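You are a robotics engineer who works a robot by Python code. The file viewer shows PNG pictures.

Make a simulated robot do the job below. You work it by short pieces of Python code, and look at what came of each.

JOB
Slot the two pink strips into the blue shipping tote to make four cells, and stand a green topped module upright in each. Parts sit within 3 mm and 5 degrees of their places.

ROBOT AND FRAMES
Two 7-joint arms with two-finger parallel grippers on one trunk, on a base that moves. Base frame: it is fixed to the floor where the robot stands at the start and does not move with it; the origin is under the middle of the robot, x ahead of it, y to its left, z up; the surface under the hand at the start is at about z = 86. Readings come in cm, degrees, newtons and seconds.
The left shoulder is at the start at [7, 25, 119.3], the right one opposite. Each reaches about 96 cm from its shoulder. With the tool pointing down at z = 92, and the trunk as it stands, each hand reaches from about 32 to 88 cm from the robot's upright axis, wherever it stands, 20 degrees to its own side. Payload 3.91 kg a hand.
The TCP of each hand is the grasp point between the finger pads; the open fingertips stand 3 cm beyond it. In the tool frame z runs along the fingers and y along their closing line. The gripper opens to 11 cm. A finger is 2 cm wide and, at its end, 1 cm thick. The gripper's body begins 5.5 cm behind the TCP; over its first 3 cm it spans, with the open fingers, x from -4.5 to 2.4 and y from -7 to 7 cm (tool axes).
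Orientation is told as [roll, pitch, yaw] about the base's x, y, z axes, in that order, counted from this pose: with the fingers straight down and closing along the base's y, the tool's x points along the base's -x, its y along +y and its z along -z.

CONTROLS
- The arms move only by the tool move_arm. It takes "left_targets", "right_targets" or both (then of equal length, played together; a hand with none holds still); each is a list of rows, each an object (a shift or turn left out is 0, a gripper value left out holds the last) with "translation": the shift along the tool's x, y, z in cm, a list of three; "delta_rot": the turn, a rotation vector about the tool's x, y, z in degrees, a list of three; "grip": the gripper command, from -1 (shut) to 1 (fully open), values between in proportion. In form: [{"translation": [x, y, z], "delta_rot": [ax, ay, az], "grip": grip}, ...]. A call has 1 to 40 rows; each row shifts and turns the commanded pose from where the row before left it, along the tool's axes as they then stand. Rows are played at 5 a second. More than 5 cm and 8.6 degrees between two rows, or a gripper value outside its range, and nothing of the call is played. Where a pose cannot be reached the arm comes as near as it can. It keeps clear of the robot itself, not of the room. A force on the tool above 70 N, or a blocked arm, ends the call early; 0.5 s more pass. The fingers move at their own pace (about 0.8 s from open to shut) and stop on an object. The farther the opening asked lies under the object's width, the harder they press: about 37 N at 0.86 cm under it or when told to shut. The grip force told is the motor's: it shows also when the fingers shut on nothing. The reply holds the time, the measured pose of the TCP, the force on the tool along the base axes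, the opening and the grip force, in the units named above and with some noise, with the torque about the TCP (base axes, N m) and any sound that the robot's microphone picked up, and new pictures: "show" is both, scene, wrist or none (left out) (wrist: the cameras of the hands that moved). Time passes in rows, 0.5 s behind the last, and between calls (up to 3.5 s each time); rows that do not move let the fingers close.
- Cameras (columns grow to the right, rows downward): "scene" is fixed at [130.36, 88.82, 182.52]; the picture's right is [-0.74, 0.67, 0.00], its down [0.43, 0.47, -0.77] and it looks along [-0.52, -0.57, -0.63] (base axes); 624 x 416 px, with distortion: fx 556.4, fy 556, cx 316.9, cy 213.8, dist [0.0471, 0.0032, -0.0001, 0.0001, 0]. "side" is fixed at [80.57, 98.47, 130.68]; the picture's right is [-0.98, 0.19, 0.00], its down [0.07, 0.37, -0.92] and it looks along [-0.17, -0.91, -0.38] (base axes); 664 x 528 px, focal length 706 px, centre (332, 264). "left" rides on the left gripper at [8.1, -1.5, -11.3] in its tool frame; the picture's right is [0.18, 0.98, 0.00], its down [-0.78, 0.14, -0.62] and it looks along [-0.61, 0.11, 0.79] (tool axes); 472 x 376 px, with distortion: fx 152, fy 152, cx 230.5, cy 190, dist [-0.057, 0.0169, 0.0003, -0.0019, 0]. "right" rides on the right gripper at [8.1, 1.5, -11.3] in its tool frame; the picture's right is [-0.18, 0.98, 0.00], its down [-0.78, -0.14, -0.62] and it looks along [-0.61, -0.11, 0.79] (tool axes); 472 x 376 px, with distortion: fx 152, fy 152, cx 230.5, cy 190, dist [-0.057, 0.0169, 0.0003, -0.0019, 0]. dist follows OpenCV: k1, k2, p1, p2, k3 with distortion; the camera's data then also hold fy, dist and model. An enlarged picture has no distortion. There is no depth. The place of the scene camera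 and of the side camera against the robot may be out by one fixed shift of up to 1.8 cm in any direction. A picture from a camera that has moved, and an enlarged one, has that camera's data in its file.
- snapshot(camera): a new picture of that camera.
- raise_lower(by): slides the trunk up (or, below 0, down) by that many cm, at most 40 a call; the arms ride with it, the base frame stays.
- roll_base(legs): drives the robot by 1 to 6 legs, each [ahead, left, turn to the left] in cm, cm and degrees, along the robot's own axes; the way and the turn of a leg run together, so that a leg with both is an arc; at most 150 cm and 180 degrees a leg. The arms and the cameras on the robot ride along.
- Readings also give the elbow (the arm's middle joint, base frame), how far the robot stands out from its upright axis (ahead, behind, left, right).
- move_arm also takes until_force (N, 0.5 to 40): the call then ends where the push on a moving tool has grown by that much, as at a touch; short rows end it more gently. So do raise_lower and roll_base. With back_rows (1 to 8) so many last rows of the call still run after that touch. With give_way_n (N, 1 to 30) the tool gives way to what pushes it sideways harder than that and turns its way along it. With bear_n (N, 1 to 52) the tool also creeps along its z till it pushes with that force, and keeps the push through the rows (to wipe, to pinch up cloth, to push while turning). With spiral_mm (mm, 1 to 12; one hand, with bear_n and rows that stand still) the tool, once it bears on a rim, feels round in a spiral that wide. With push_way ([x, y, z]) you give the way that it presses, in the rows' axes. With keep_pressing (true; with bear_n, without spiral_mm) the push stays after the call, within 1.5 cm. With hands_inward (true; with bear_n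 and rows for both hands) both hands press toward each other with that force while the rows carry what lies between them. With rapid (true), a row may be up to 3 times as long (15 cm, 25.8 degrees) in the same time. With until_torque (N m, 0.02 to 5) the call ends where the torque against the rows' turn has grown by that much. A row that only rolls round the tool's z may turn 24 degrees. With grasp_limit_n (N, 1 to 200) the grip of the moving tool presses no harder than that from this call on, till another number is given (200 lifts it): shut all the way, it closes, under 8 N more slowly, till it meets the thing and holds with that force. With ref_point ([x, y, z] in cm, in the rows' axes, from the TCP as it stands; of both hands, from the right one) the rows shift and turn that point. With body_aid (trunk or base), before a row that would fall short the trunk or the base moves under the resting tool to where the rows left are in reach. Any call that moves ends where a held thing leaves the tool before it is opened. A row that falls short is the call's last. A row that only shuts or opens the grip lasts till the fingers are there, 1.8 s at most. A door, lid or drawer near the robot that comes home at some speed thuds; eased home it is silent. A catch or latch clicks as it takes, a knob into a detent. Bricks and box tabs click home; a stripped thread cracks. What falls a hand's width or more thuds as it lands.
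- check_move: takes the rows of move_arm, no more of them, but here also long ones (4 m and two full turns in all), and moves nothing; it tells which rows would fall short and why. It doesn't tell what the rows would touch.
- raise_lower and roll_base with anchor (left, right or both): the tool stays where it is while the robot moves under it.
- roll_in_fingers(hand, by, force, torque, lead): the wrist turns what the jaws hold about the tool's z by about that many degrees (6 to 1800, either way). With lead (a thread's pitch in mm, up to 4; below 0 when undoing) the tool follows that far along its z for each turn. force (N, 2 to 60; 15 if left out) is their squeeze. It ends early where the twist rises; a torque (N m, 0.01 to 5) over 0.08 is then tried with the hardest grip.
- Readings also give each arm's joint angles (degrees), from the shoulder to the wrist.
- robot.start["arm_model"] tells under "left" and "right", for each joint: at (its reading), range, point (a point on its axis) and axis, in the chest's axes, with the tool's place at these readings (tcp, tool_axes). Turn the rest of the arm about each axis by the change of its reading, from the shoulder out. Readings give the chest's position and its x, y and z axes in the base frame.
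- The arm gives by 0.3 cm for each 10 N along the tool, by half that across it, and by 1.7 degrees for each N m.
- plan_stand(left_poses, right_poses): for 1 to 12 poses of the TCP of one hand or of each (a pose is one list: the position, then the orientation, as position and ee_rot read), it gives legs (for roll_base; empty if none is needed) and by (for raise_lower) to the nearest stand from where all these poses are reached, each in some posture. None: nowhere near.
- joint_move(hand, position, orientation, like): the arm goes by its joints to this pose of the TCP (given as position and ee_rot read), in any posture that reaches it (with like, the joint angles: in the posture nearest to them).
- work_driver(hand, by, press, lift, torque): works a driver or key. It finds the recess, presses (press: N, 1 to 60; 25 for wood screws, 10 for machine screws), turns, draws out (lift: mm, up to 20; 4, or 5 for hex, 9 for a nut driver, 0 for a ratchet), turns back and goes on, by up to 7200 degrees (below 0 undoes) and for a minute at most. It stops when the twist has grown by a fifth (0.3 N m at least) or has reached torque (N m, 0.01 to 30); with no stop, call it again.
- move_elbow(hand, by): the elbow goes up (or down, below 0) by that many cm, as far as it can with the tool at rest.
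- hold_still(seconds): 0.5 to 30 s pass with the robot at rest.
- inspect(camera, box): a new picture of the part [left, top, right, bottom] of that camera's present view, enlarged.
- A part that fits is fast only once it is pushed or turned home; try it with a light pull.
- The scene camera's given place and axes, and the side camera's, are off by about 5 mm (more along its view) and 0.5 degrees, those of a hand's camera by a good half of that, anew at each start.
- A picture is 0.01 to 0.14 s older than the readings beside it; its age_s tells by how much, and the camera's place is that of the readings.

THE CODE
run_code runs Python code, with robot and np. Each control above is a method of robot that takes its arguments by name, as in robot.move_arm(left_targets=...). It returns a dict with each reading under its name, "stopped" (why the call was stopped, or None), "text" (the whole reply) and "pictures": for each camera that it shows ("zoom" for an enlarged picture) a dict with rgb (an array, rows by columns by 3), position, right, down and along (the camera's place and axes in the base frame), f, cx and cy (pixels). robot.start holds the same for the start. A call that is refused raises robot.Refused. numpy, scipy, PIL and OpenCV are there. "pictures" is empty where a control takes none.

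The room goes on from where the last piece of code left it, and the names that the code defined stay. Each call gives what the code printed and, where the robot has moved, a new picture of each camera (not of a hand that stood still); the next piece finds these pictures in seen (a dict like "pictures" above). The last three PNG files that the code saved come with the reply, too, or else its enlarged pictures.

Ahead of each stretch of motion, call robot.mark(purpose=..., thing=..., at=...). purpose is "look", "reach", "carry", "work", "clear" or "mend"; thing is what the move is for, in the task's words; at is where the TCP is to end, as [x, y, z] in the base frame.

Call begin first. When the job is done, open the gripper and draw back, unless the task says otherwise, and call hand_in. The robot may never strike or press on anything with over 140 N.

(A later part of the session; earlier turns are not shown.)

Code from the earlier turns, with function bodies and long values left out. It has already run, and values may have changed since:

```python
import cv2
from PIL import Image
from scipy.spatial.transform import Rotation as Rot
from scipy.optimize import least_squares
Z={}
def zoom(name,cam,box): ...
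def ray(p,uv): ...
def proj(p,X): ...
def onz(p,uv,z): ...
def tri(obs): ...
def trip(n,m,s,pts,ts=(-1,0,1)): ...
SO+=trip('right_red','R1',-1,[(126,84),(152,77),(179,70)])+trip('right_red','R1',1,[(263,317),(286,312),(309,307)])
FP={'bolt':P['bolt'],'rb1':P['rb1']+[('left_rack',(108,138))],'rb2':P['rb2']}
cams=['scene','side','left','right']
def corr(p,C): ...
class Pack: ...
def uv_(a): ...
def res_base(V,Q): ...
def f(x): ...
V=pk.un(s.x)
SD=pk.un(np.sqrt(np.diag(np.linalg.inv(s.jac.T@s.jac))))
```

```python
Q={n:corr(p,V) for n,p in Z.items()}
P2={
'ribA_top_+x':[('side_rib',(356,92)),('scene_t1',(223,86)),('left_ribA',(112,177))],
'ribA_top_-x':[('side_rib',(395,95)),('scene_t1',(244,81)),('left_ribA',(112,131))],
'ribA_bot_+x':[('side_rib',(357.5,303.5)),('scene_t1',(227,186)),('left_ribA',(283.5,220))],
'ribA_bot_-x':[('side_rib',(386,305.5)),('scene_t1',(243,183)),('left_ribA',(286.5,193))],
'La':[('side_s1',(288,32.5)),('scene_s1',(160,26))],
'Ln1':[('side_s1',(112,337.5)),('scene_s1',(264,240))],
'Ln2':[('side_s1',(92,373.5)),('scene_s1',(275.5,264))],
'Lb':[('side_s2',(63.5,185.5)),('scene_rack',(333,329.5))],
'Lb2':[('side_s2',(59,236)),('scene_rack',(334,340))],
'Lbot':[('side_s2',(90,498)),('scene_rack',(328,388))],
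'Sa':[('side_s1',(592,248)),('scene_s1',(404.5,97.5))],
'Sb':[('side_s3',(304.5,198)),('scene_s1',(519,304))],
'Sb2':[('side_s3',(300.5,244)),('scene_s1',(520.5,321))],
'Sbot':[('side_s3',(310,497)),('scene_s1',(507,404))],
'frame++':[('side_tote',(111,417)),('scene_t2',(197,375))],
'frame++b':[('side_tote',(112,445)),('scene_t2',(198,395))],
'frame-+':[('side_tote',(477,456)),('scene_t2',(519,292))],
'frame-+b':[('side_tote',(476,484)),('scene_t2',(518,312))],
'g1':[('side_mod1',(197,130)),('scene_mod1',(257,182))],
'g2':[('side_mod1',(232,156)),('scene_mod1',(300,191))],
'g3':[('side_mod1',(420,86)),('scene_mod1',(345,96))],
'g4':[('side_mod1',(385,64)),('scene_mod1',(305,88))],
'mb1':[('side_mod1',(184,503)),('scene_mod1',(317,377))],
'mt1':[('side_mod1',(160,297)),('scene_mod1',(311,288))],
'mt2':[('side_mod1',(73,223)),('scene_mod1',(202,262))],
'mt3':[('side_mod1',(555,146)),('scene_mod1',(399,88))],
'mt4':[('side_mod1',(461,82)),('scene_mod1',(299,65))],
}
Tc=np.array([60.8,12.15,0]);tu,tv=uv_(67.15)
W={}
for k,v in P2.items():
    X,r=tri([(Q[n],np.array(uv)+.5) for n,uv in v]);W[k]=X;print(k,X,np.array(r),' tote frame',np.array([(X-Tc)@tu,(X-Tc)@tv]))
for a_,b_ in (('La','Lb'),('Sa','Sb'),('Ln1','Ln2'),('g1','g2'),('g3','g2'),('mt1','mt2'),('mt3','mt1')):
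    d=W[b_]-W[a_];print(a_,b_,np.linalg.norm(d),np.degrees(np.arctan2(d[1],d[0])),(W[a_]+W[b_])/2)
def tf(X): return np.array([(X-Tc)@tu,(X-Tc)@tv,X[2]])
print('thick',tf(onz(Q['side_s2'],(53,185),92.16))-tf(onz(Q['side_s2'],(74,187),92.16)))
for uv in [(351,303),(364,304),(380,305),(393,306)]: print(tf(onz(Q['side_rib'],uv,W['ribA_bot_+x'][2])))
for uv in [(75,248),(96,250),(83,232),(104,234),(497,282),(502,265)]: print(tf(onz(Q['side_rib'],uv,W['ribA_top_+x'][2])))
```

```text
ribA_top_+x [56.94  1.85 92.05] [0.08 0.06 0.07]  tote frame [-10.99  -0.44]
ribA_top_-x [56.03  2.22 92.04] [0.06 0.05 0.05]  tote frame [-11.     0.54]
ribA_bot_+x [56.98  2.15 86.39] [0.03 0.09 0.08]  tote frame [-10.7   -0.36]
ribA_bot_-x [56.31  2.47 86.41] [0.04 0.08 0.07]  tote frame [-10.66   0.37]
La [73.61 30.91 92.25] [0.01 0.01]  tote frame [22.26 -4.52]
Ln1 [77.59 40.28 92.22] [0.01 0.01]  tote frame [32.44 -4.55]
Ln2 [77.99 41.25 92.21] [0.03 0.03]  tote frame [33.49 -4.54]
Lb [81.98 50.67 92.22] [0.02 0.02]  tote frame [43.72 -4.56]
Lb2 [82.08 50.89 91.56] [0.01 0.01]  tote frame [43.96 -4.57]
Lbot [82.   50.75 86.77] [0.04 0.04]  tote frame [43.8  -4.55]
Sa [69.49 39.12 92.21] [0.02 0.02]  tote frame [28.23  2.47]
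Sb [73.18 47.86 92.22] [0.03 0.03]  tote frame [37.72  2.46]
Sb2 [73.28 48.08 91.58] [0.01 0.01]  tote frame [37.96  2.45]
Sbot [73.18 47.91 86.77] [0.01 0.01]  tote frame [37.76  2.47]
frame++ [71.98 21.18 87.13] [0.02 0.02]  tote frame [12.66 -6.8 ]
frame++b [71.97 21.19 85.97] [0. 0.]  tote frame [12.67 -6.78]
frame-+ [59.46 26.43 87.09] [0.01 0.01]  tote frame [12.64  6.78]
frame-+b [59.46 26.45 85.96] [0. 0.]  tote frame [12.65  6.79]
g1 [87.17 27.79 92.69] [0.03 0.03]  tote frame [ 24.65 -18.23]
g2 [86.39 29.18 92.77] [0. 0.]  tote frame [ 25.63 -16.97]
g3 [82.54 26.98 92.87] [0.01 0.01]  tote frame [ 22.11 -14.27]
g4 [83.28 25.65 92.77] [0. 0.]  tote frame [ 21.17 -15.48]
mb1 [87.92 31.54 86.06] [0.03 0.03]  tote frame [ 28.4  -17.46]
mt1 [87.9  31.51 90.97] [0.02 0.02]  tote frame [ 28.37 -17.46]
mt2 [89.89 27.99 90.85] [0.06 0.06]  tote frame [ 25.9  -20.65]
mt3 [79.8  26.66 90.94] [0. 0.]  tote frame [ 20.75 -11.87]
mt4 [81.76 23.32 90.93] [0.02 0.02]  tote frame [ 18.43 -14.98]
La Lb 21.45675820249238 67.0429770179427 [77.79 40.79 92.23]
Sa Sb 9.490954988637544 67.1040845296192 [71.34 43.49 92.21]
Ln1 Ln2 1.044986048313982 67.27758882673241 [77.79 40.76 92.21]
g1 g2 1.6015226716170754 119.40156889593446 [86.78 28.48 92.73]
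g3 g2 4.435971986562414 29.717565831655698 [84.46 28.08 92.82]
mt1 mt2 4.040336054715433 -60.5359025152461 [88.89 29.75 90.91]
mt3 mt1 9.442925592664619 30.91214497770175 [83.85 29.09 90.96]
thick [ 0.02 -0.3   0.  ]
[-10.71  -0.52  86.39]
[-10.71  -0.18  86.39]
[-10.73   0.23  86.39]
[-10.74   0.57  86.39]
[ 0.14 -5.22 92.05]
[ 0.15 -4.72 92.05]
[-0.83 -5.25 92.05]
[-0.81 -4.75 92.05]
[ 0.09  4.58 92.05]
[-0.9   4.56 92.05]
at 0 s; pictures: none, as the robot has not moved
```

```python
from scipy.spatial.transform import Slerp
R0=np.diag([-1.,1,-1])
def Rof(rpy): return Rot.from_euler('xyz',rpy,degrees=True).as_matrix()@R0
def Ry(y): return Rof([0,0,y])
def g_(gap): return float(np.clip(gap/5.5-1,-1,1))
last=robot.start
GR={'left':1.,'right':1.}
def pose(h,r=None):
    r=r or last; return np.array(r[h+'_position'],float),Rof(r[h+'_ee_rot'])
def rows_from(p,R,poses,grips=None):
    rows=[]
    for i,(p2,R2) in enumerate(poses):
        row={'translation':[float(x) for x in R.T@(p2-p)],'delta_rot':[float(x) for x in np.degrees(Rot.from_matrix(R.T@R2).as_rotvec())]}
        if grips is not None: row['grip']=float(grips[i])
        rows.append(row);p,R=p2,R2
    return rows
def blend(pts,rad):
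    pts=[np.array(p,float) for p in pts];out=[pts[0]]
    for i in range(1,len(pts)-1):
        a,b,c=pts[i-1:i+2];la,lc=np.linalg.norm(b-a),np.linalg.norm(c-b)
        r=rad[i-1] if hasattr(rad,'__len__') else rad
        ra=min(r,la*(1 if i==1 else .5));rc=min(r,lc*(1 if i==len(pts)-2 else .5))
        A=b+(a-b)/la*ra;C=b+(c-b)/lc*rc
        for t in np.linspace(0,1,20): out.append((1-t)**2*A+2*t*(1-t)*b+t*t*C)
    out.append(pts[-1]);out=np.array(out)
    s=np.r_[0,np.cumsum(np.linalg.norm(np.diff(out,axis=0),axis=1))]
    return out,s
def plan(h,wps,R1,gap=None,rad=4,v=3.5,w=7.5,rot=(0,0),gr=(0,0),nmin=3,start=None):
    # rot, gr: path lengths (cm) at the start and at the end that are kept free of turning / finger motion
    p0,Rs=start or pose(h)
    pts,s=blend([p0]+list(wps),rad);L=s[-1]
    rv=Rot.from_matrix(R1@Rs.T).as_rotvec();ang=np.degrees(np.linalg.norm(rv))
    ss=np.linspace(0,L,600)
    def fr(a): 
        x=np.clip((ss-a[0])/max(L-a[0]-a[1],1e-6),0,1);return .5*x+.5*x*x*(3-2*x)
    fa=fr(rot);fg=fr(gr)
    cost=np.r_[0,np.cumsum(((np.diff(ss)/v)**4+(np.diff(fa)*ang/w)**4)**.25)]
    n=max(nmin,int(np.ceil(cost[-1]+2)))
    wt=np.minimum(1,np.minimum(np.arange(1,n+1),np.arange(n,0,-1))/3.);c=np.cumsum(wt)/wt.sum()*cost[-1]
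    si=np.interp(c,cost,ss)
    poses=[(np.array([np.interp(x,s,pts[:,k]) for k in range(3)]),Rot.from_rotvec(rv*np.interp(x,ss,fa)).as_matrix()@Rs) for x in si]
    grips=None if gap is None else [GR[h]+(g_(gap)-GR[h])*np.interp(x,ss,fg) for x in si]
    return rows_from(p0,Rs,poses,grips)
def rep(h,r=None):
    r=r or last
    print(h,'t',r['time'],'stop',r['stopped'],'| pos',r[h+'_position'],'rot',r[h+'_ee_rot'],'F',r[h+'_contact_force'],'M',r[h+'_moment'],'gap',r[h+'_finger_gap'],r[h+'_grip_force'],'\n   q',r[h+'_joint angles'],'elbow',r[h+'_elbow'],'base',r['robot x, y, heading'],'chest',r['chest position'],[ (k,r[k]) for k in r if k not in robot.start])
def run(h,rows,**k):
    global last
    last=robot.move_arm(**{h+'_targets':rows},**k)
    for r in rows:
        if 'grip' in r: GR[h]=r['grip']
    rep(h);return last
Lc=np.array([77.79,40.78,0]);Sc=np.array([71.34,43.49,0]);ez=np.array([0,0,1.])
def cell(a,b): return Tc+a*5.68*tu+b*2.68*tv
def PP(p,z,y): return [float(p[0]),float(p[1]),z,0,0,y]
print(robot.plan_stand(left_poses=[PP(Lc,92.5,67.1),PP(Lc,102,67.1),PP(Tc,92,67.1),PP(Tc,102,67.1),PP(Sc,92.5,67.1),PP(Tc,92,-22.9),PP(Tc,102,-22.9),PP(V['M1'],94.4,30.5),PP(V['M1'],104,30.5),PP(cell(1,-1),94.7,67.1)],
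 right_poses=[PP(V['M2'],94.4,-68.9),PP(V['M3'],94.4,-114),PP(V['M4'],94.4,-166.4),PP(V['M4'],104,-166.4),PP(cell(1,1),94.7,-112.85),PP(cell(1,1),105,-112.85),PP(cell(-1,1),94.7,-112.85),PP(cell(-1,-1),94.7,-112.85),PP(cell(-1,-1),105,-112.85)])['text'])
rows=plan('left',[Lc+103*ez,Lc+98*ez],Ry(67.1),gap=3,rot=(0,1))
print(len(rows));print(robot.check_move(left_targets=rows)['text'])
```

```text
legs: [[15.0, 7.5, 0.0]]
by: 0.0
13
every row is in reach
at 0 s; pictures: scene, side
```

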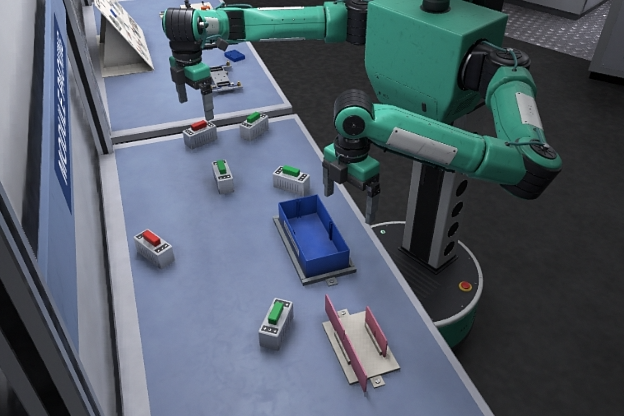

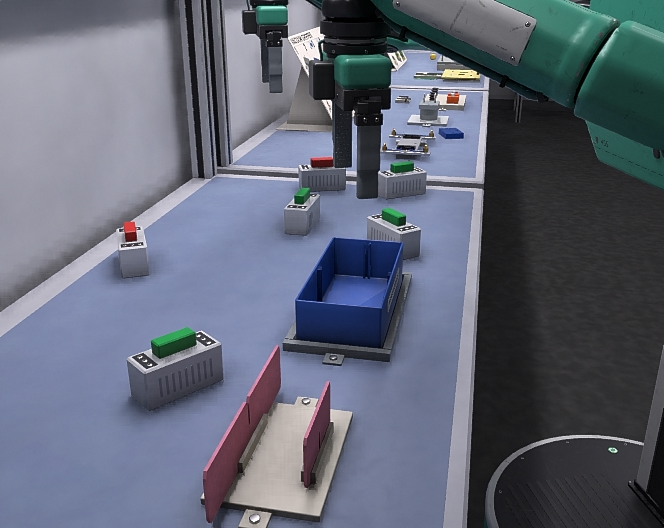

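```python
LP=[PP(Lc,92.5,67.1),PP(Lc,102,67.1),PP(Tc,102,67.1),PP(Tc,92,67.1),PP(Sc,92.5,67.1),PP(Tc,102,-22.9),PP(Tc,92,-22.9),PP(V['M1'],104,30.5),PP(V['M1'],94.4,30.5),PP(cell(1,-1),94.7,67.1)]
RP=[PP(V['M2'],94.4,-68.9),PP(cell(1,1),105,-112.85),PP(cell(1,1),94.7,-112.85),PP(V['M3'],94.4,-114),PP(cell(-1,-1),105,-112.85),PP(cell(-1,-1),94.7,-112.85),PP(V['M4'],104,-166.4),PP(V['M4'],94.4,-166.4),PP(cell(-1,1),94.7,-112.85)]
for h,L in (('left',LP),('right',RP)):
    for p in L: print(h,np.array(p),robot.plan_stand(**{h+'_poses':[p]})['text'].replace('\n',' '))
    print(robot.check_move(**{h+'_targets':rows_from(*pose(h),[(np.array(p[:3]),Rof(p[3:])) for p in L])})['text'])
```

```text
left [77.79 40.78 92.5   0.    0.   67.1 ] legs: [[15.0, 0.0, 0.0]] by: 0.0
left [ 77.79  40.78 102.     0.     0.    67.1 ] legs: [[15.0, 0.0, 0.0]] by: 0.0
left [ 60.8   12.15 102.     0.     0.    67.1 ] legs: [] by: 0.0
left [60.8  12.15 92.    0.    0.   67.1 ] legs: [] by: 0.0
left [71.34 43.49 92.5   0.    0.   67.1 ] legs: [[7.5, 0.0, 0.0]] by: 0.0
left [ 60.8   12.15 102.     0.     0.   -22.9 ] legs: [] by: 0.0
left [ 60.8   12.15  92.     0.     0.   -22.9 ] legs: [] by: 0.0
left [ 84.84  27.38 104.     0.     0.    30.5 ] legs: [[22.5, 0.0, 0.0]] by: 0.0
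left [84.84 27.38 94.4   0.    0.   30.5 ] legs: [[22.5, 0.0, 0.0]] by: 0.0
left [65.48 16.34 94.7   0.    0.   67.1 ] legs: [] by: 0.0
left hand would fall short: row 8, 9 (row 8: the arm is stretched; short by 0.7 cm and 1.0 degrees; another posture of the arm reaches the last pose; with body_aid the robot looks for a place from which the rows are in reach)
right [ 49.16  -9.7   94.4    0.     0.   -68.9 ] legs: [] by: 0.0
right [  60.54   18.42  105.      0.      0.   -112.85] legs: [[7.5, 7.5, 0.0]] by: 0.0
right [  60.54   18.42   94.7     0.      0.   -112.85] legs: [[7.5, 7.5, 0.0]] by: 0.0
right [  62.45  -24.41   94.4     0.      0.   -114.  ] legs: [] by: 0.0
right [  61.06    5.88  105.      0.      0.   -112.85] legs: [] by: 0.0
right [  61.06    5.88   94.7     0.      0.   -112.85] legs: [] by: 0.0
right [  38.77  -40.53  104.      0.      0.   -166.4 ] legs: [] by: 0.0
right [  38.77  -40.53   94.4     0.      0.   -166.4 ] legs: [] by: 0.0
right [  56.12    7.96   94.7     0.      0.   -112.85] legs: [] by: 0.0
right hand would fall short: row 2, 3 (row 2: the arm would meet the other arm; short by 0.6 cm and 1.0 degrees; another posture of the arm reaches the last pose; with body_aid the robot looks for a place from which the rows are in reach)
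at 0 s; pictures: scene, side
```

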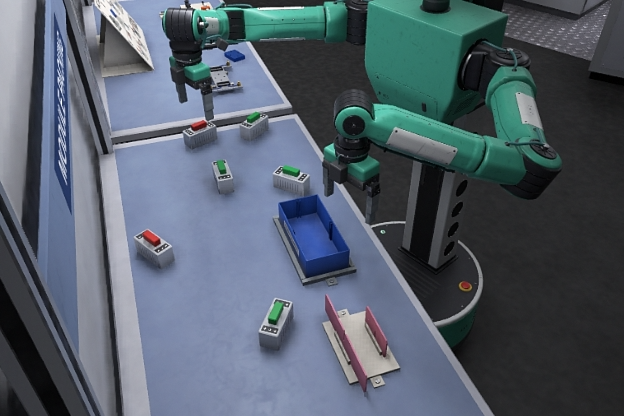

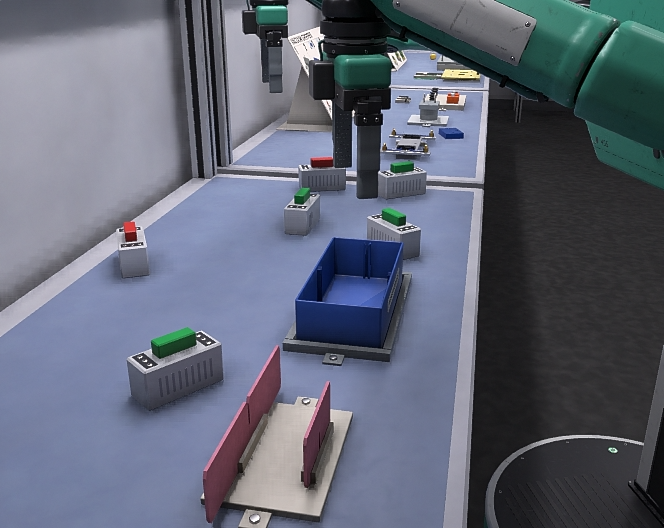

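```python
sc=dict(robot.start['pictures']['scene'],cam='scene');sc=corr(sc,V)
E=[onz(sc,uv,86) for uv in [(294,113),(385,247),(494,415)]]
for e in E: print(e,'dist along normal',-e@tv)
for uv in [(483,285),(440,325),(400,222),(470,310),(375,226)]: 
    print([ (onz(sc,uv,z).round(1)) for z in (20,28)])
print(-np.array([9,8,0])@tv)
```

```text
[ 20.5 -42.1  86. ] dist along normal 35.23811683851069
[47.79 25.11 86.  ] dist along normal 34.28699077674832
[67.04 69.9  86.  ] dist along normal 34.63701951848834
[array([-21.1,  21.7,  20. ]), array([-13.6,  25.1,  28. ])]
[array([ 7.5, 22.8, 20. ]), array([13.6, 26.1, 28. ])]
[array([-26. , -25.6,  20. ]), array([-18.3, -19.9,  28. ])]
[array([-6.6, 25.9, 20. ]), array([ 0.2, 29.1, 28. ])]
[array([-15.7, -31.2,  20. ]), array([ -8.5, -25.3,  28. ])]
5.187162335949645
at 0 s; pictures: none, as the robot has not moved
```

```python
robot.mark(purpose='reach',thing='long pink strip',at=[71.6,37.7,112.4])
last=robot.roll_base(legs=[[7,10,0]]);print(last['text'])
```

```text
time: 1.9
left_position: [71.6, 37.83, 112.57]
left_ee_rot: [0.0, 0.1, 0.1]
left_contact_force: [-0.4, -0.5, -1.1]
left_moment: [0.03, 0.02, 0.02]
left_finger_gap: 11.01
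left_grip_force: 0.0
left_joint angles: [88.4, 42.5, -68.6, 87.6, -92.2, 110.1, -135.5]
left_elbow: [44.5, 60.6, 119.09]
right_position: [74.54, -14.52, 114.63]
right_ee_rot: [0.1, 0.0, 0.2]
right_contact_force: [0.6, -0.7, -0.4]
right_moment: [0.01, -0.01, 0.0]
right_finger_gap: 11.02
right_grip_force: 0.0
right_joint angles: [90.7, 35.9, -68.5, 80.0, -93.5, 111.6, -136.5]
right_elbow: [47.64, -37.03, 120.27]
trunk travel left (down, up): [-62.8, 31.2]
robot x, y, heading: [6.82, 10.25, -0.2]
stands out: [73.0, 29.0, 59.0, 55.4]
chest position: [7.6, 10.05, 119.13]
chest axes: [[1.0, 0.0022, -0.0043], [-0.0022, 1.0, 0.0001], [0.0043, -0.0001, 1.0]]
at 2 s; pictures: scene, right, left, side
```

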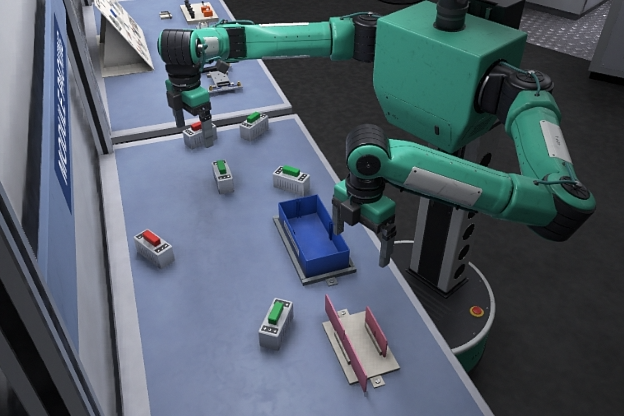

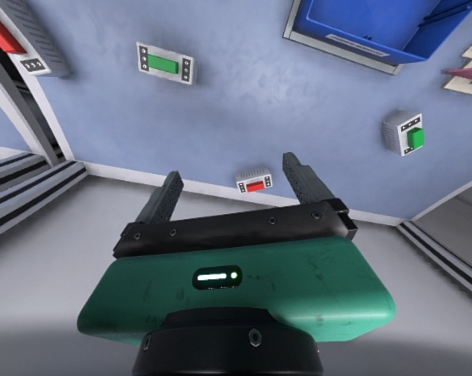

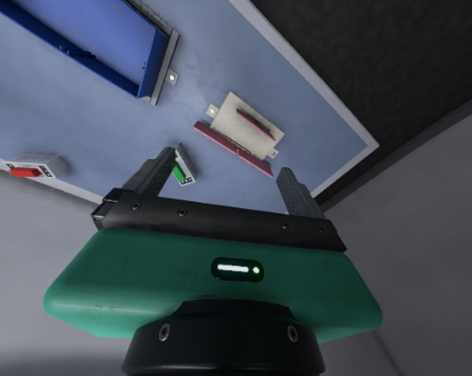

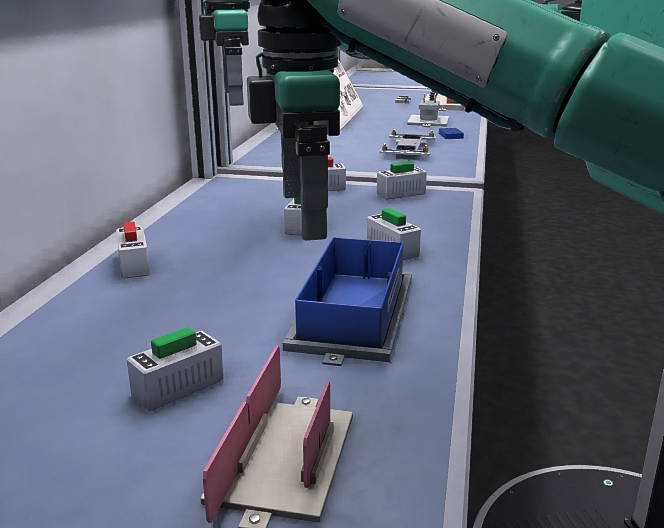

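```python
for n,p in Z.items():
    if p['cam']=='left': print(n,p['position'],p['along']*100)
for i in range(3):
    r=robot.snapshot(camera='left');print(r.keys(),r['pictures']['left']['position'],r['pictures']['left']['right']*100)
def screws(m):
    u,v=uv_(V[m][2]);return [np.array([V[m][0],V[m][1],V['scr'][2]])+s*V['scr'][0]*u+t*V['scr'][1]*v for s in(-1,1) for t in(-1,0,1)]
def over(name,pts=(),lines=(),fn=None,k=2,gam=1.):
    p=corr(Z[name],V);im=cv2.resize((255*(p['rgb']/255.)**gam).astype(np.uint8),None,fx=k,fy=k,interpolation=cv2.INTER_CUBIC)
    for X in pts:
        if (X-p['position'])@p['along']<1: continue
        uv=proj(p,X)[0]*k-.5
        if np.abs(uv).max()<5000: cv2.drawMarker(im,tuple(int(round(x)) for x in uv),(255,255,0),cv2.MARKER_CROSS,9,1)
    for a,b in lines:
        XX=np.linspace(a,b,30);XX=XX[(XX-p['position'])@p['along']>1]
        if len(XX)>1: cv2.polylines(im,[np.clip(np.round((proj(p,XX)*k-.5)*16),-1e6,1e6).astype(np.int32)],False,(0,255,0),1,cv2.LINE_AA,4)
    Image.fromarray(im).save(fn or name+'.png')
ALL=[V['bolt'],V['rb1'],V['rb2']]+[W[k] for k in('La','Lb','Ln1','Ln2','Sa','Sb')]+sum([screws(m) for m in('M1','M2','M3','M4','R1','R2')],[])
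zoom('left_b1','left',[155,60,295,190]);over('left_b1',ALL)
zoom('right_b1','right',[128,32,206,94]);over('right_b1',ALL)
```

```text
left_tote [ 56.55  26.25 123.82] [ 60.52  11.03 -78.84]
left_rack [ 56.55  26.25 123.82] [ 60.52  11.03 -78.84]
left_mod1 [ 56.55  26.25 123.82] [ 60.52  11.03 -78.84]
left_red2 [ 56.55  26.25 123.82] [ 60.52  11.03 -78.84]
left_ribA [ 56.55  26.25 123.82] [ 60.52  11.03 -78.84]
left_ribB [ 56.55  26.25 123.82] [ 60.52  11.03 -78.84]
dict_keys(['stopped', 'text', 'taken', 'pictures']) [ 63.42  36.42 123.94] [-17.97  98.37   0.12]
dict_keys(['stopped', 'text', 'taken', 'pictures']) [ 63.42  36.42 123.94] [-17.97  98.37   0.12]
dict_keys(['stopped', 'text', 'taken', 'pictures']) [ 63.42  36.42 123.94] [-17.97  98.37   0.12]
left_b1 2.77 times;  (376, 472, 3) 421.4 250.7 376.2
right_b1 5.57 times;  (376, 472, 3) 847.0 603.1 923.3
at 2 s; pictures: left_b1.png, right_b1.png
```

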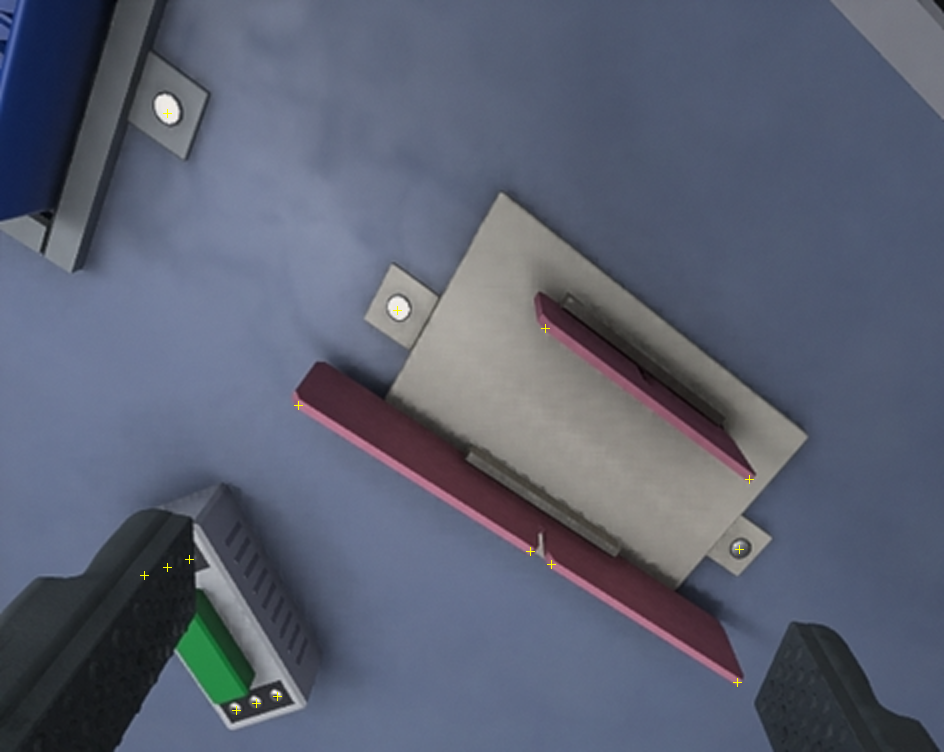

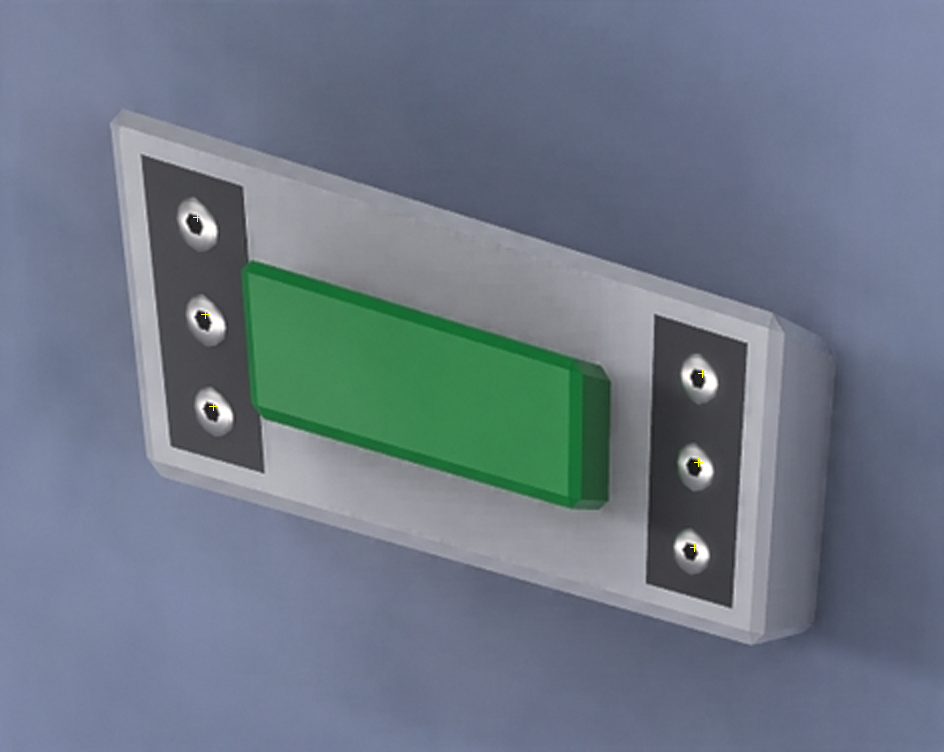

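```python
rows=plan('left',[Lc+103*ez,Lc+97*ez],Ry(67.1),gap=2.6,rot=(0,1))
print(len(rows),robot.check_move(left_targets=rows)['text'])
robot.mark(purpose='reach',thing='long pink strip',at=[77.79,40.78,92.7])
run('left',rows)
zoom('left_c1','left',[160,20,330,210]);over('left_c1',ALL)
p=Z['left_c1'];print(p['position'],p['right'],p['along'])
```

```text
12 every row is in reach
left t 5.3 stop None | pos [77.72, 40.69, 97.2] rot [-0.3, 0.0, 67.0] F [-0.4, 0.6, -0.6] M [0.0, 0.0, 0.01] gap 2.58 0.2 
   q [80.6, 40.6, -78.3, 75.5, -98.5, 93.1, -79.1] elbow [45.2, 59.75, 114.63] base [6.8, 10.23, -0.2] chest [7.63, 10.07, 119.14] [("left joints allow a turn about the tool's z of", [90.0, -250.0])]
left_c1 1.88 times;  (376, 472, 3) 286.3 205.9 337.6
[ 75.94  32.67 108.36] [-0.98  0.22 -0.01] [ 0.14  0.6  -0.79]
at 5 s; pictures: scene, left, side, left_c1.png
```

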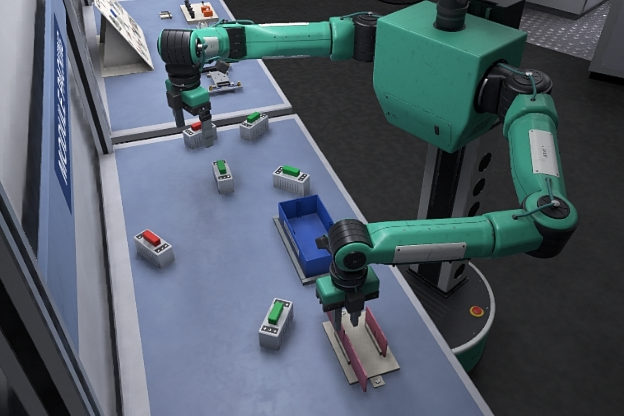

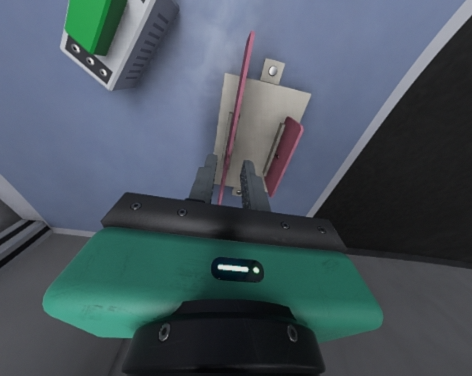

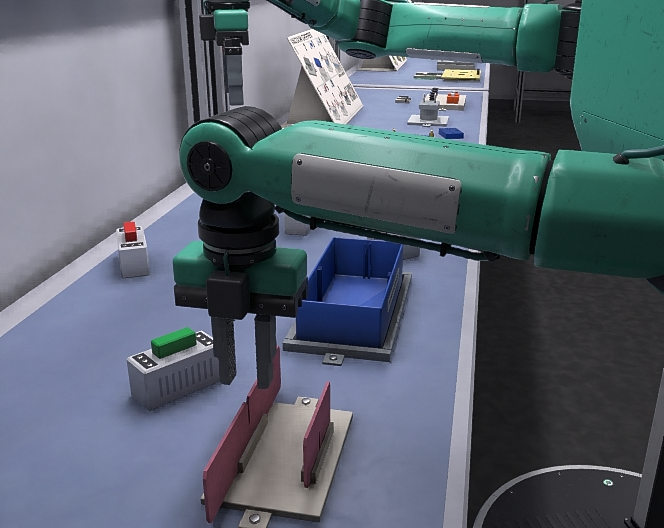

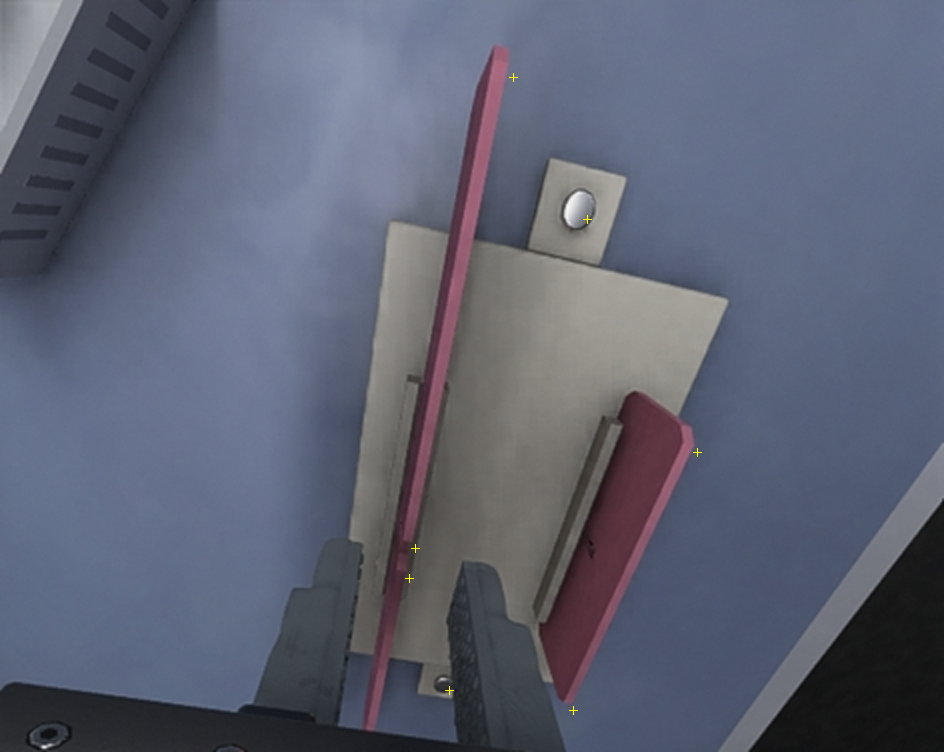

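```python
zoom('side_c1','side',[195,330,305,418])
zoom('scene_c1','scene',[298,285,402,354])
zoom('left_c2','left',[185,130,275,202])
pL,RL=pose('left')
def fing(p,R,gap): return [p+R@np.array([x,s*gap/2,z]) for x in(-1,1) for s in(-1,1) for z in(3,0)]
for n in('side_c1','scene_c1','left_c2'): over(n,ALL+fing(pL,RL,2.6),gam=.7)
```

```text
side_c1 6.00 times;  (528, 664, 3) 4235.8 824.0 -396.0
scene_c1 6.01 times;  (414, 624, 3) 3344.4 113.5 -427.3
left_c2 5.15 times;  (376, 472, 3) 783.5 237.9 314.0
at 5 s; pictures: side_c1.png, scene_c1.png, left_c2.png
```

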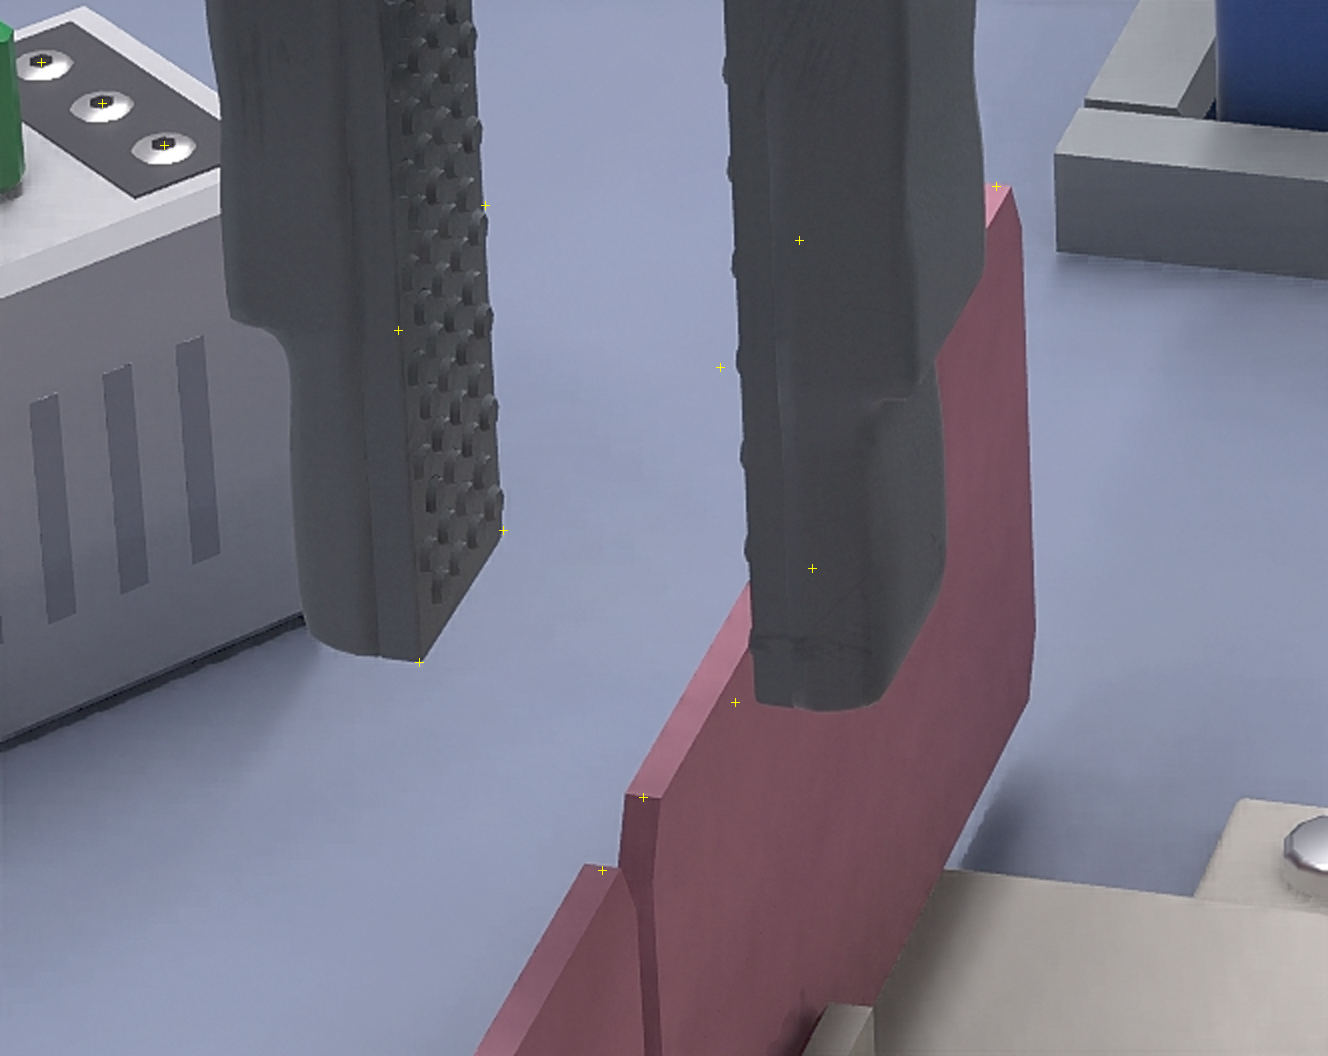

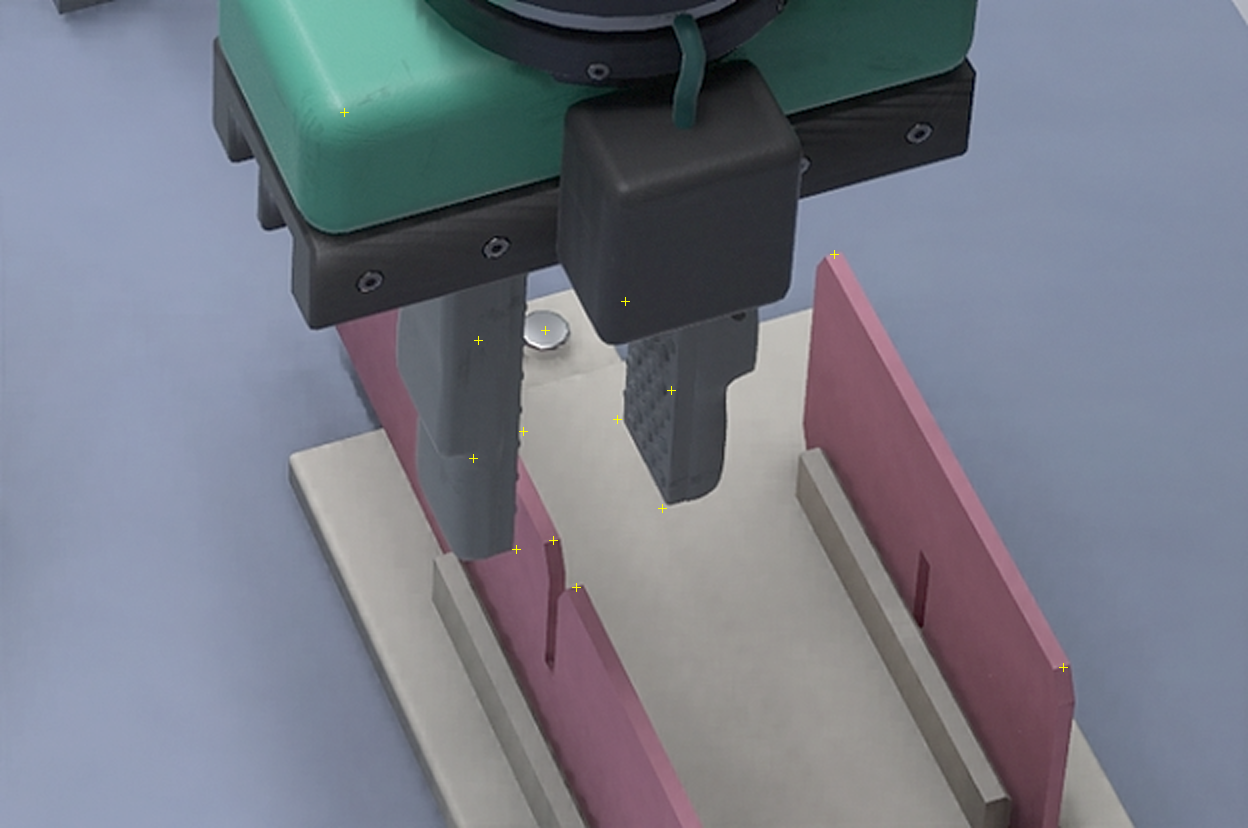

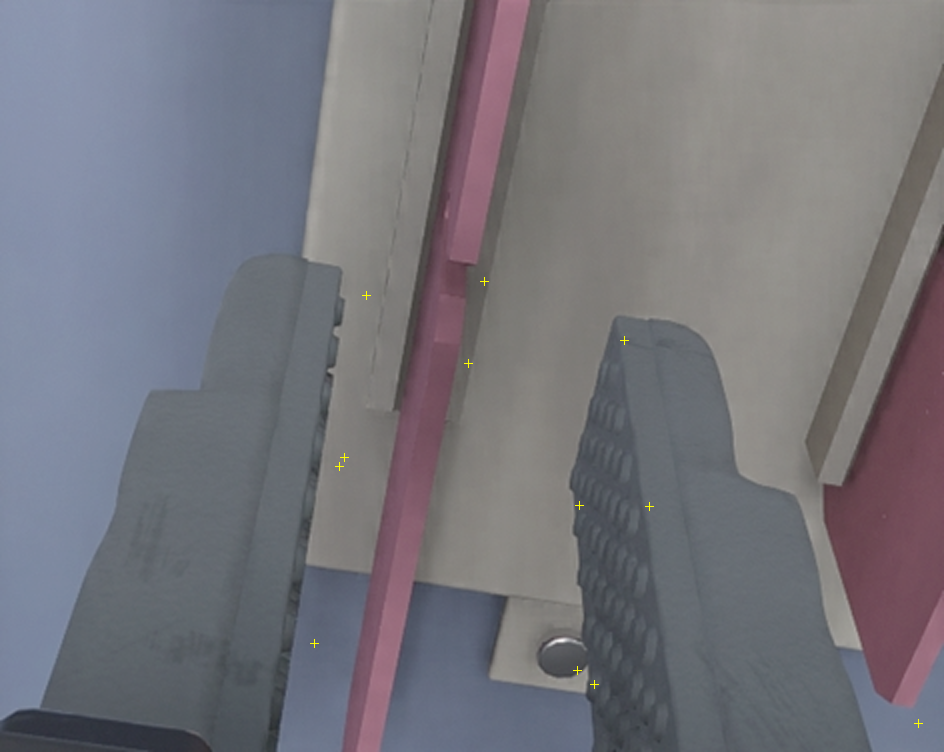

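```python
def ortho(M): u,_,vt=np.linalg.svd(M);return u@vt
MNT={}
for h,sg in(('left',1),('right',-1)):
    pos=np.array([8.1,-1.5*sg,-11.3]);al=np.array([-.6055,.1105*sg,.788]);al/=np.linalg.norm(al)
    rt=np.array([al[1],-al[0],0]);rt/=np.linalg.norm(rt);MNT[h]=(pos,np.stack([rt,np.cross(al,rt),al],1))
def tcp_from_pic(p):
    pos,Rm=MNT[p['cam']];R=ortho(np.stack([p['right'],p['down'],p['along']],1))@Rm.T
    return p['position']-R@pos,R
def rpy(R): return Rot.from_matrix(R@R0.T).as_euler('xyz',degrees=True)
for n in('left_tote','right_tote','left_b1','right_b1','left_c1'):
    p,R=tcp_from_pic(Z[n]);print(n,p,rpy(R))
ST={}
def stop(name,pics):
    ST[name]=tcp_from_pic(Z[pics[0]])
    for n in pics: Z[n]['stop']=name
    V['H'+name]=np.zeros(6)
stop('l0',['left_tote','left_rack','left_mod1','left_red2','left_ribA','left_ribB'])
stop('r0',['right_tote','right_mod3','right_red','right_mod1','right_red2'])
stop('l1',['left_b1']);stop('r1',['right_b1']);stop('l2',['left_c1','left_c2'])
def Hp(V,s):
    p,R=ST[s];d=V['H'+s];return p+d[:3],Rot.from_rotvec(np.radians(d[3:])).as_matrix()@R
corr0=corr
def corr(p,C):
    if 'stop' in p:
        t,R=Hp(C,p['stop']);pos,Rm=MNT[p['cam']];p=dict(p);p['position']=t+R@pos;p['right'],p['down'],p['along']=(R@Rm).T
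    return corr0(p,C)
def tip(s,x,sg,gap): 
    def fn(V): p,R=Hp(V,s);return p+R@np.array([x*V['fg'][0],sg*(gap/2+V['fg'][1]),V['fg'][2]])
    return fn
def pt(k): return lambda V:V[k]
def scr(m,s,t):
    def fn(V): u,v=uv_(V[m][2]);return np.array([V[m][0],V[m][1],V['scr'][2]])+s*V['scr'][0]*u+t*V['scr'][1]*v
    return fn
V['fg']=np.array([1,.08,3.])
OB=[(n,scr(m,s,t),np.array(uv)+.5,1.) for n,m,s,t,uv in SO]
for k,v in list(FP.items())+[(k,P2[k]) for k in('La','Lb','Ln1','Ln2','Sa','Sb','ribA_bot_+x','ribA_bot_-x')]:
    if k not in V: V[k]=W[k]
    OB+=[(n,pt(k),np.array(uv)+.5,1.3) for n,uv in v]
def o2(n,fn,uv,s=1.): OB.append((n,fn,(np.array(uv)+.5)/2,s))
for k,uv in dict(bolt=(167,108),rb1=(399,307),rb2=(740,548),La=(299,403),Lb=(738,680),Sa=(547,325),Sb=(751,477)).items(): o2('left_b1',pt(k),uv)
for t,uv in zip((-1,0,1),[(236,709),(257,702),(277,695)]): o2('left_b1',scr('M1',1,t),uv)
for t,uv in zip((1,0,-1),[(194,223),(203,320),(211,411)]): o2('right_b1',scr('M3',-1,t),uv)
for t,uv in zip((1,0,-1),[(698,378),(694,467),(690,551)]): o2('right_b1',scr('M3',1,t),uv)
for k,uv in dict(rb1=(579,209),Sa=(688,441),Sb=(566,701)).items(): o2('left_c1',pt(k),uv)
for k,uv in dict(Ln1=(462,262),Ln2=(446,342),rb2=(564,656),Sb=(902,703)).items(): o2('left_c2',pt(k),uv)
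o2('left_c2',tip('l2',1,-1,2.6),(342,267));o2('left_c2',tip('l2',1,1,2.6),(616,316))
o2('side_c1',tip('l2',-1,-1,2.6),(420,662));o2('side_c1',tip('l2',1,-1,2.6),(503,536));o2('side_c1',tip('l2',-1,1,2.6),(756,702))
o2('scene_c1',tip('l2',-1,1,2.6),(668,503));o2('scene_c1',tip('l2',1,1,2.6),(623,419));o2('scene_c1',tip('l2',-1,-1,2.6),(513,549),2)
OB+=[('side_lg',tip('l0',1,-1,11),np.array((319.5,381.5)),1.5),('side_lg',tip('l0',-1,-1,11),np.array((254,384)),2),('scene_lg',tip('l0',-1,-1,11),np.array((190,254)),1.5),('scene_lg',tip('l0',1,-1,11),np.array((220.5,236.5)),1.5),
 ('scene_rg',tip('r0',-1,-1,11),np.array((237.5,294.5)),1.5),('scene_rg',tip('r0',1,-1,11),np.array((271,281)),1.5)]
def BA(show=None):
    global V,SD,Q
    pk=Pack(V);names=set(o[0] for o in OB)
    def f(x):
        V=pk.un(x);Q={n:corr(Z[n],V) for n in names};r=[]
        for n,fn,uv,s in OB: r+=list((proj(Q[n],fn(V))[0]-uv)/s)
        for c in cams:
            s=1 if c in('scene','side') else .6
            r+=list(V[c][:3]/(np.array([.3,.3,.5])*s))+list(V[c][3:]/(.35*s))
        r+=list(V['shift']/1.0)+list((V['fg']-[1,.08,3])/.05)
        for s in ST: r+=list(V['H'+s]/np.array([.08,.08,.08,.12,.12,.12]))
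        return np.array(r)
    s=least_squares(f,pk.x0,max_nfev=8);V=pk.un(s.x);SD=pk.un(np.sqrt(np.diag(np.linalg.inv(s.jac.T@s.jac))))
    for k in (show or V): print(k,V[k],SD[k])
    e=s.fun[:2*len(OB)].reshape(-1,2);print('rms',e.std(),[(OB[i][0],OB[i][2],e[i]) for i in np.where(np.abs(e).max(1)>2)[0]])
    Q={n:corr(p,V) for n,p in Z.items()}
BA()
print(Hp(V,'l2')[0],rpy(Hp(V,'l2')[1]))
```

```text
left_tote [ 64.64  27.75 112.52] [ 0.04  0.04 -0.07]
right_tote [ 67.4  -24.61 114.69] [-0.04  0.11  0.02]
left_b1 [ 71.51  37.93 112.64] [0.07 0.03 0.01]
right_b1 [ 74.56 -14.54 114.61] [0.   0.14 0.18]
left_c1 [77.8  40.67 97.04] [-0.44  0.03 67.04]
scene [ 0.04 -0.01 -0.19 -0.27  0.16 -0.07] [0.23 0.22 0.32 0.05 0.08 0.06]
side [-0.01  0.06  0.08 -0.27  0.14  0.15] [0.23 0.22 0.32 0.03 0.08 0.04]
left [ 0.16  0.3   0.21  0.05  0.   -0.26] [0.03 0.05 0.07 0.12 0.1  0.1 ]
right [ 0.01 -0.16  0.01  0.09 -0.15  0.14] [0.1  0.09 0.08 0.12 0.11 0.11]
shift [ 0.15  0.59 -0.17] [0.26 0.3  0.27]
M1 [84.97 27.44 30.49] [0.05 0.06 0.16]
R2 [ 92.28 -10.81  96.57] [0.07 0.1  0.17]
M3 [ 62.53 -24.29  65.96] [0.09 0.11 0.14]
M2 [ 49.25  -9.57 111.1 ] [0.09 0.09 0.27]
M4 [ 38.84 -40.35  13.53] [0.14 0.15 0.35]
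R1 [ 54.65 -47.74  -1.17] [0.12 0.16 0.24]
scr [ 3.71  1.1  91.03] [0.01 0.01 0.08]
bolt [66.34 25.03 86.57] [0.06 0.08 0.11]
rb1 [71.1  33.72 86.58] [0.06 0.06 0.1 ]
rb2 [78.29 50.7  86.56] [0.07 0.08 0.09]
Hl0 [-0.03 -0.01 -0.03 -0.06  0.09  0.04] [0.05 0.05 0.05 0.1  0.1  0.09]
Hr0 [ 0.02 -0.04 -0.03 -0.02 -0.01 -0.03] [0.06 0.07 0.06 0.1  0.1  0.1 ]
Hl1 [ 0.04 -0.06 -0.05 -0.04 -0.02  0.02] [0.06 0.06 0.06 0.11 0.11 0.1 ]
Hr1 [-0.01  0.02  0.02  0.01  0.02 -0.02] [0.06 0.06 0.07 0.11 0.11 0.11]
Hl2 [-0.02  0.08  0.09  0.08  0.05 -0.03] [0.05 0.06 0.06 0.11 0.11 0.1 ]
fg [0.96 0.08 3.  ] [0.01 0.01 0.05]
La [73.73 30.99 92.24] [0.05 0.07 0.09]
Lb [82.11 50.73 92.22] [0.07 0.09 0.09]
Ln1 [77.73 40.38 92.23] [0.06 0.06 0.08]
Ln2 [78.13 41.32 92.21] [0.06 0.06 0.08]
Sa [69.61 39.19 92.19] [0.06 0.06 0.08]
Sb [73.32 47.94 92.21] [0.06 0.07 0.08]
ribA_bot_+x [57.06  2.22 86.35] [0.07 0.1  0.1 ]
ribA_bot_-x [56.4   2.54 86.38] [0.07 0.1  0.1 ]
rms 0.3621654448922353 []
[77.78 40.75 97.14] [-0.35 -0.02 67.01]
at 5 s; pictures: none, as the robot has not moved
```

```python
Lc=(V['La']+V['Lb'])/2*[1,1,0];Sc=(V['Sa']+V['Sb'])/2*[1,1,0]
rows=plan('left',[Lc+92.6*ez],Ry(67.0),gap=1.8,v=2,start=Hp(V,'l2'))
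rows+=[{'grip':-1}]
run('left',rows)
zoom('left_d1','left',[160,0,330,200]);stop('l3',['left_d1']);print(ST['l3'][0],rpy(ST['l3'][1]))
over('left_d1',[V[k] for k in('La','Ln1','Ln2','Sa','Sb','rb1')])
zoom('side_d1','side',[195,345,305,433]);over('side_d1',[V[k] for k in('La','Ln1','Ln2','Sa','Sb','rb1')]+[tip('l3',x,s,.3)(V) for x in(-1,1) for s in(-1,1)],gam=.7)
```

```text
left t 7.2 stop None | pos [77.7, 40.97, 92.39] rot [0.5, -0.1, 67.1] F [1.1, -0.5, 0.4] M [-0.08, -0.03, 0.03] gap 0.26 37.3 
   q [77.3, 39.7, -79.5, 73.4, -100.0, 89.7, -80.1] elbow [45.27, 59.12, 112.3] base [6.81, 10.23, -0.2] chest [7.64, 10.07, 119.14] [("left joints allow a turn about the tool's z of", [90.0, -250.0])]
left_d1 1.79 times;  (376, 472, 3) 272.1 207.4 357.8
[77.77 40.91 92.46] [ 0.58  0.14 67.04]
side_d1 6.00 times;  (528, 664, 3) 4235.8 824.0 -486.0
at 7 s; pictures: scene, left, side, left_d1.png, side_d1.png
```

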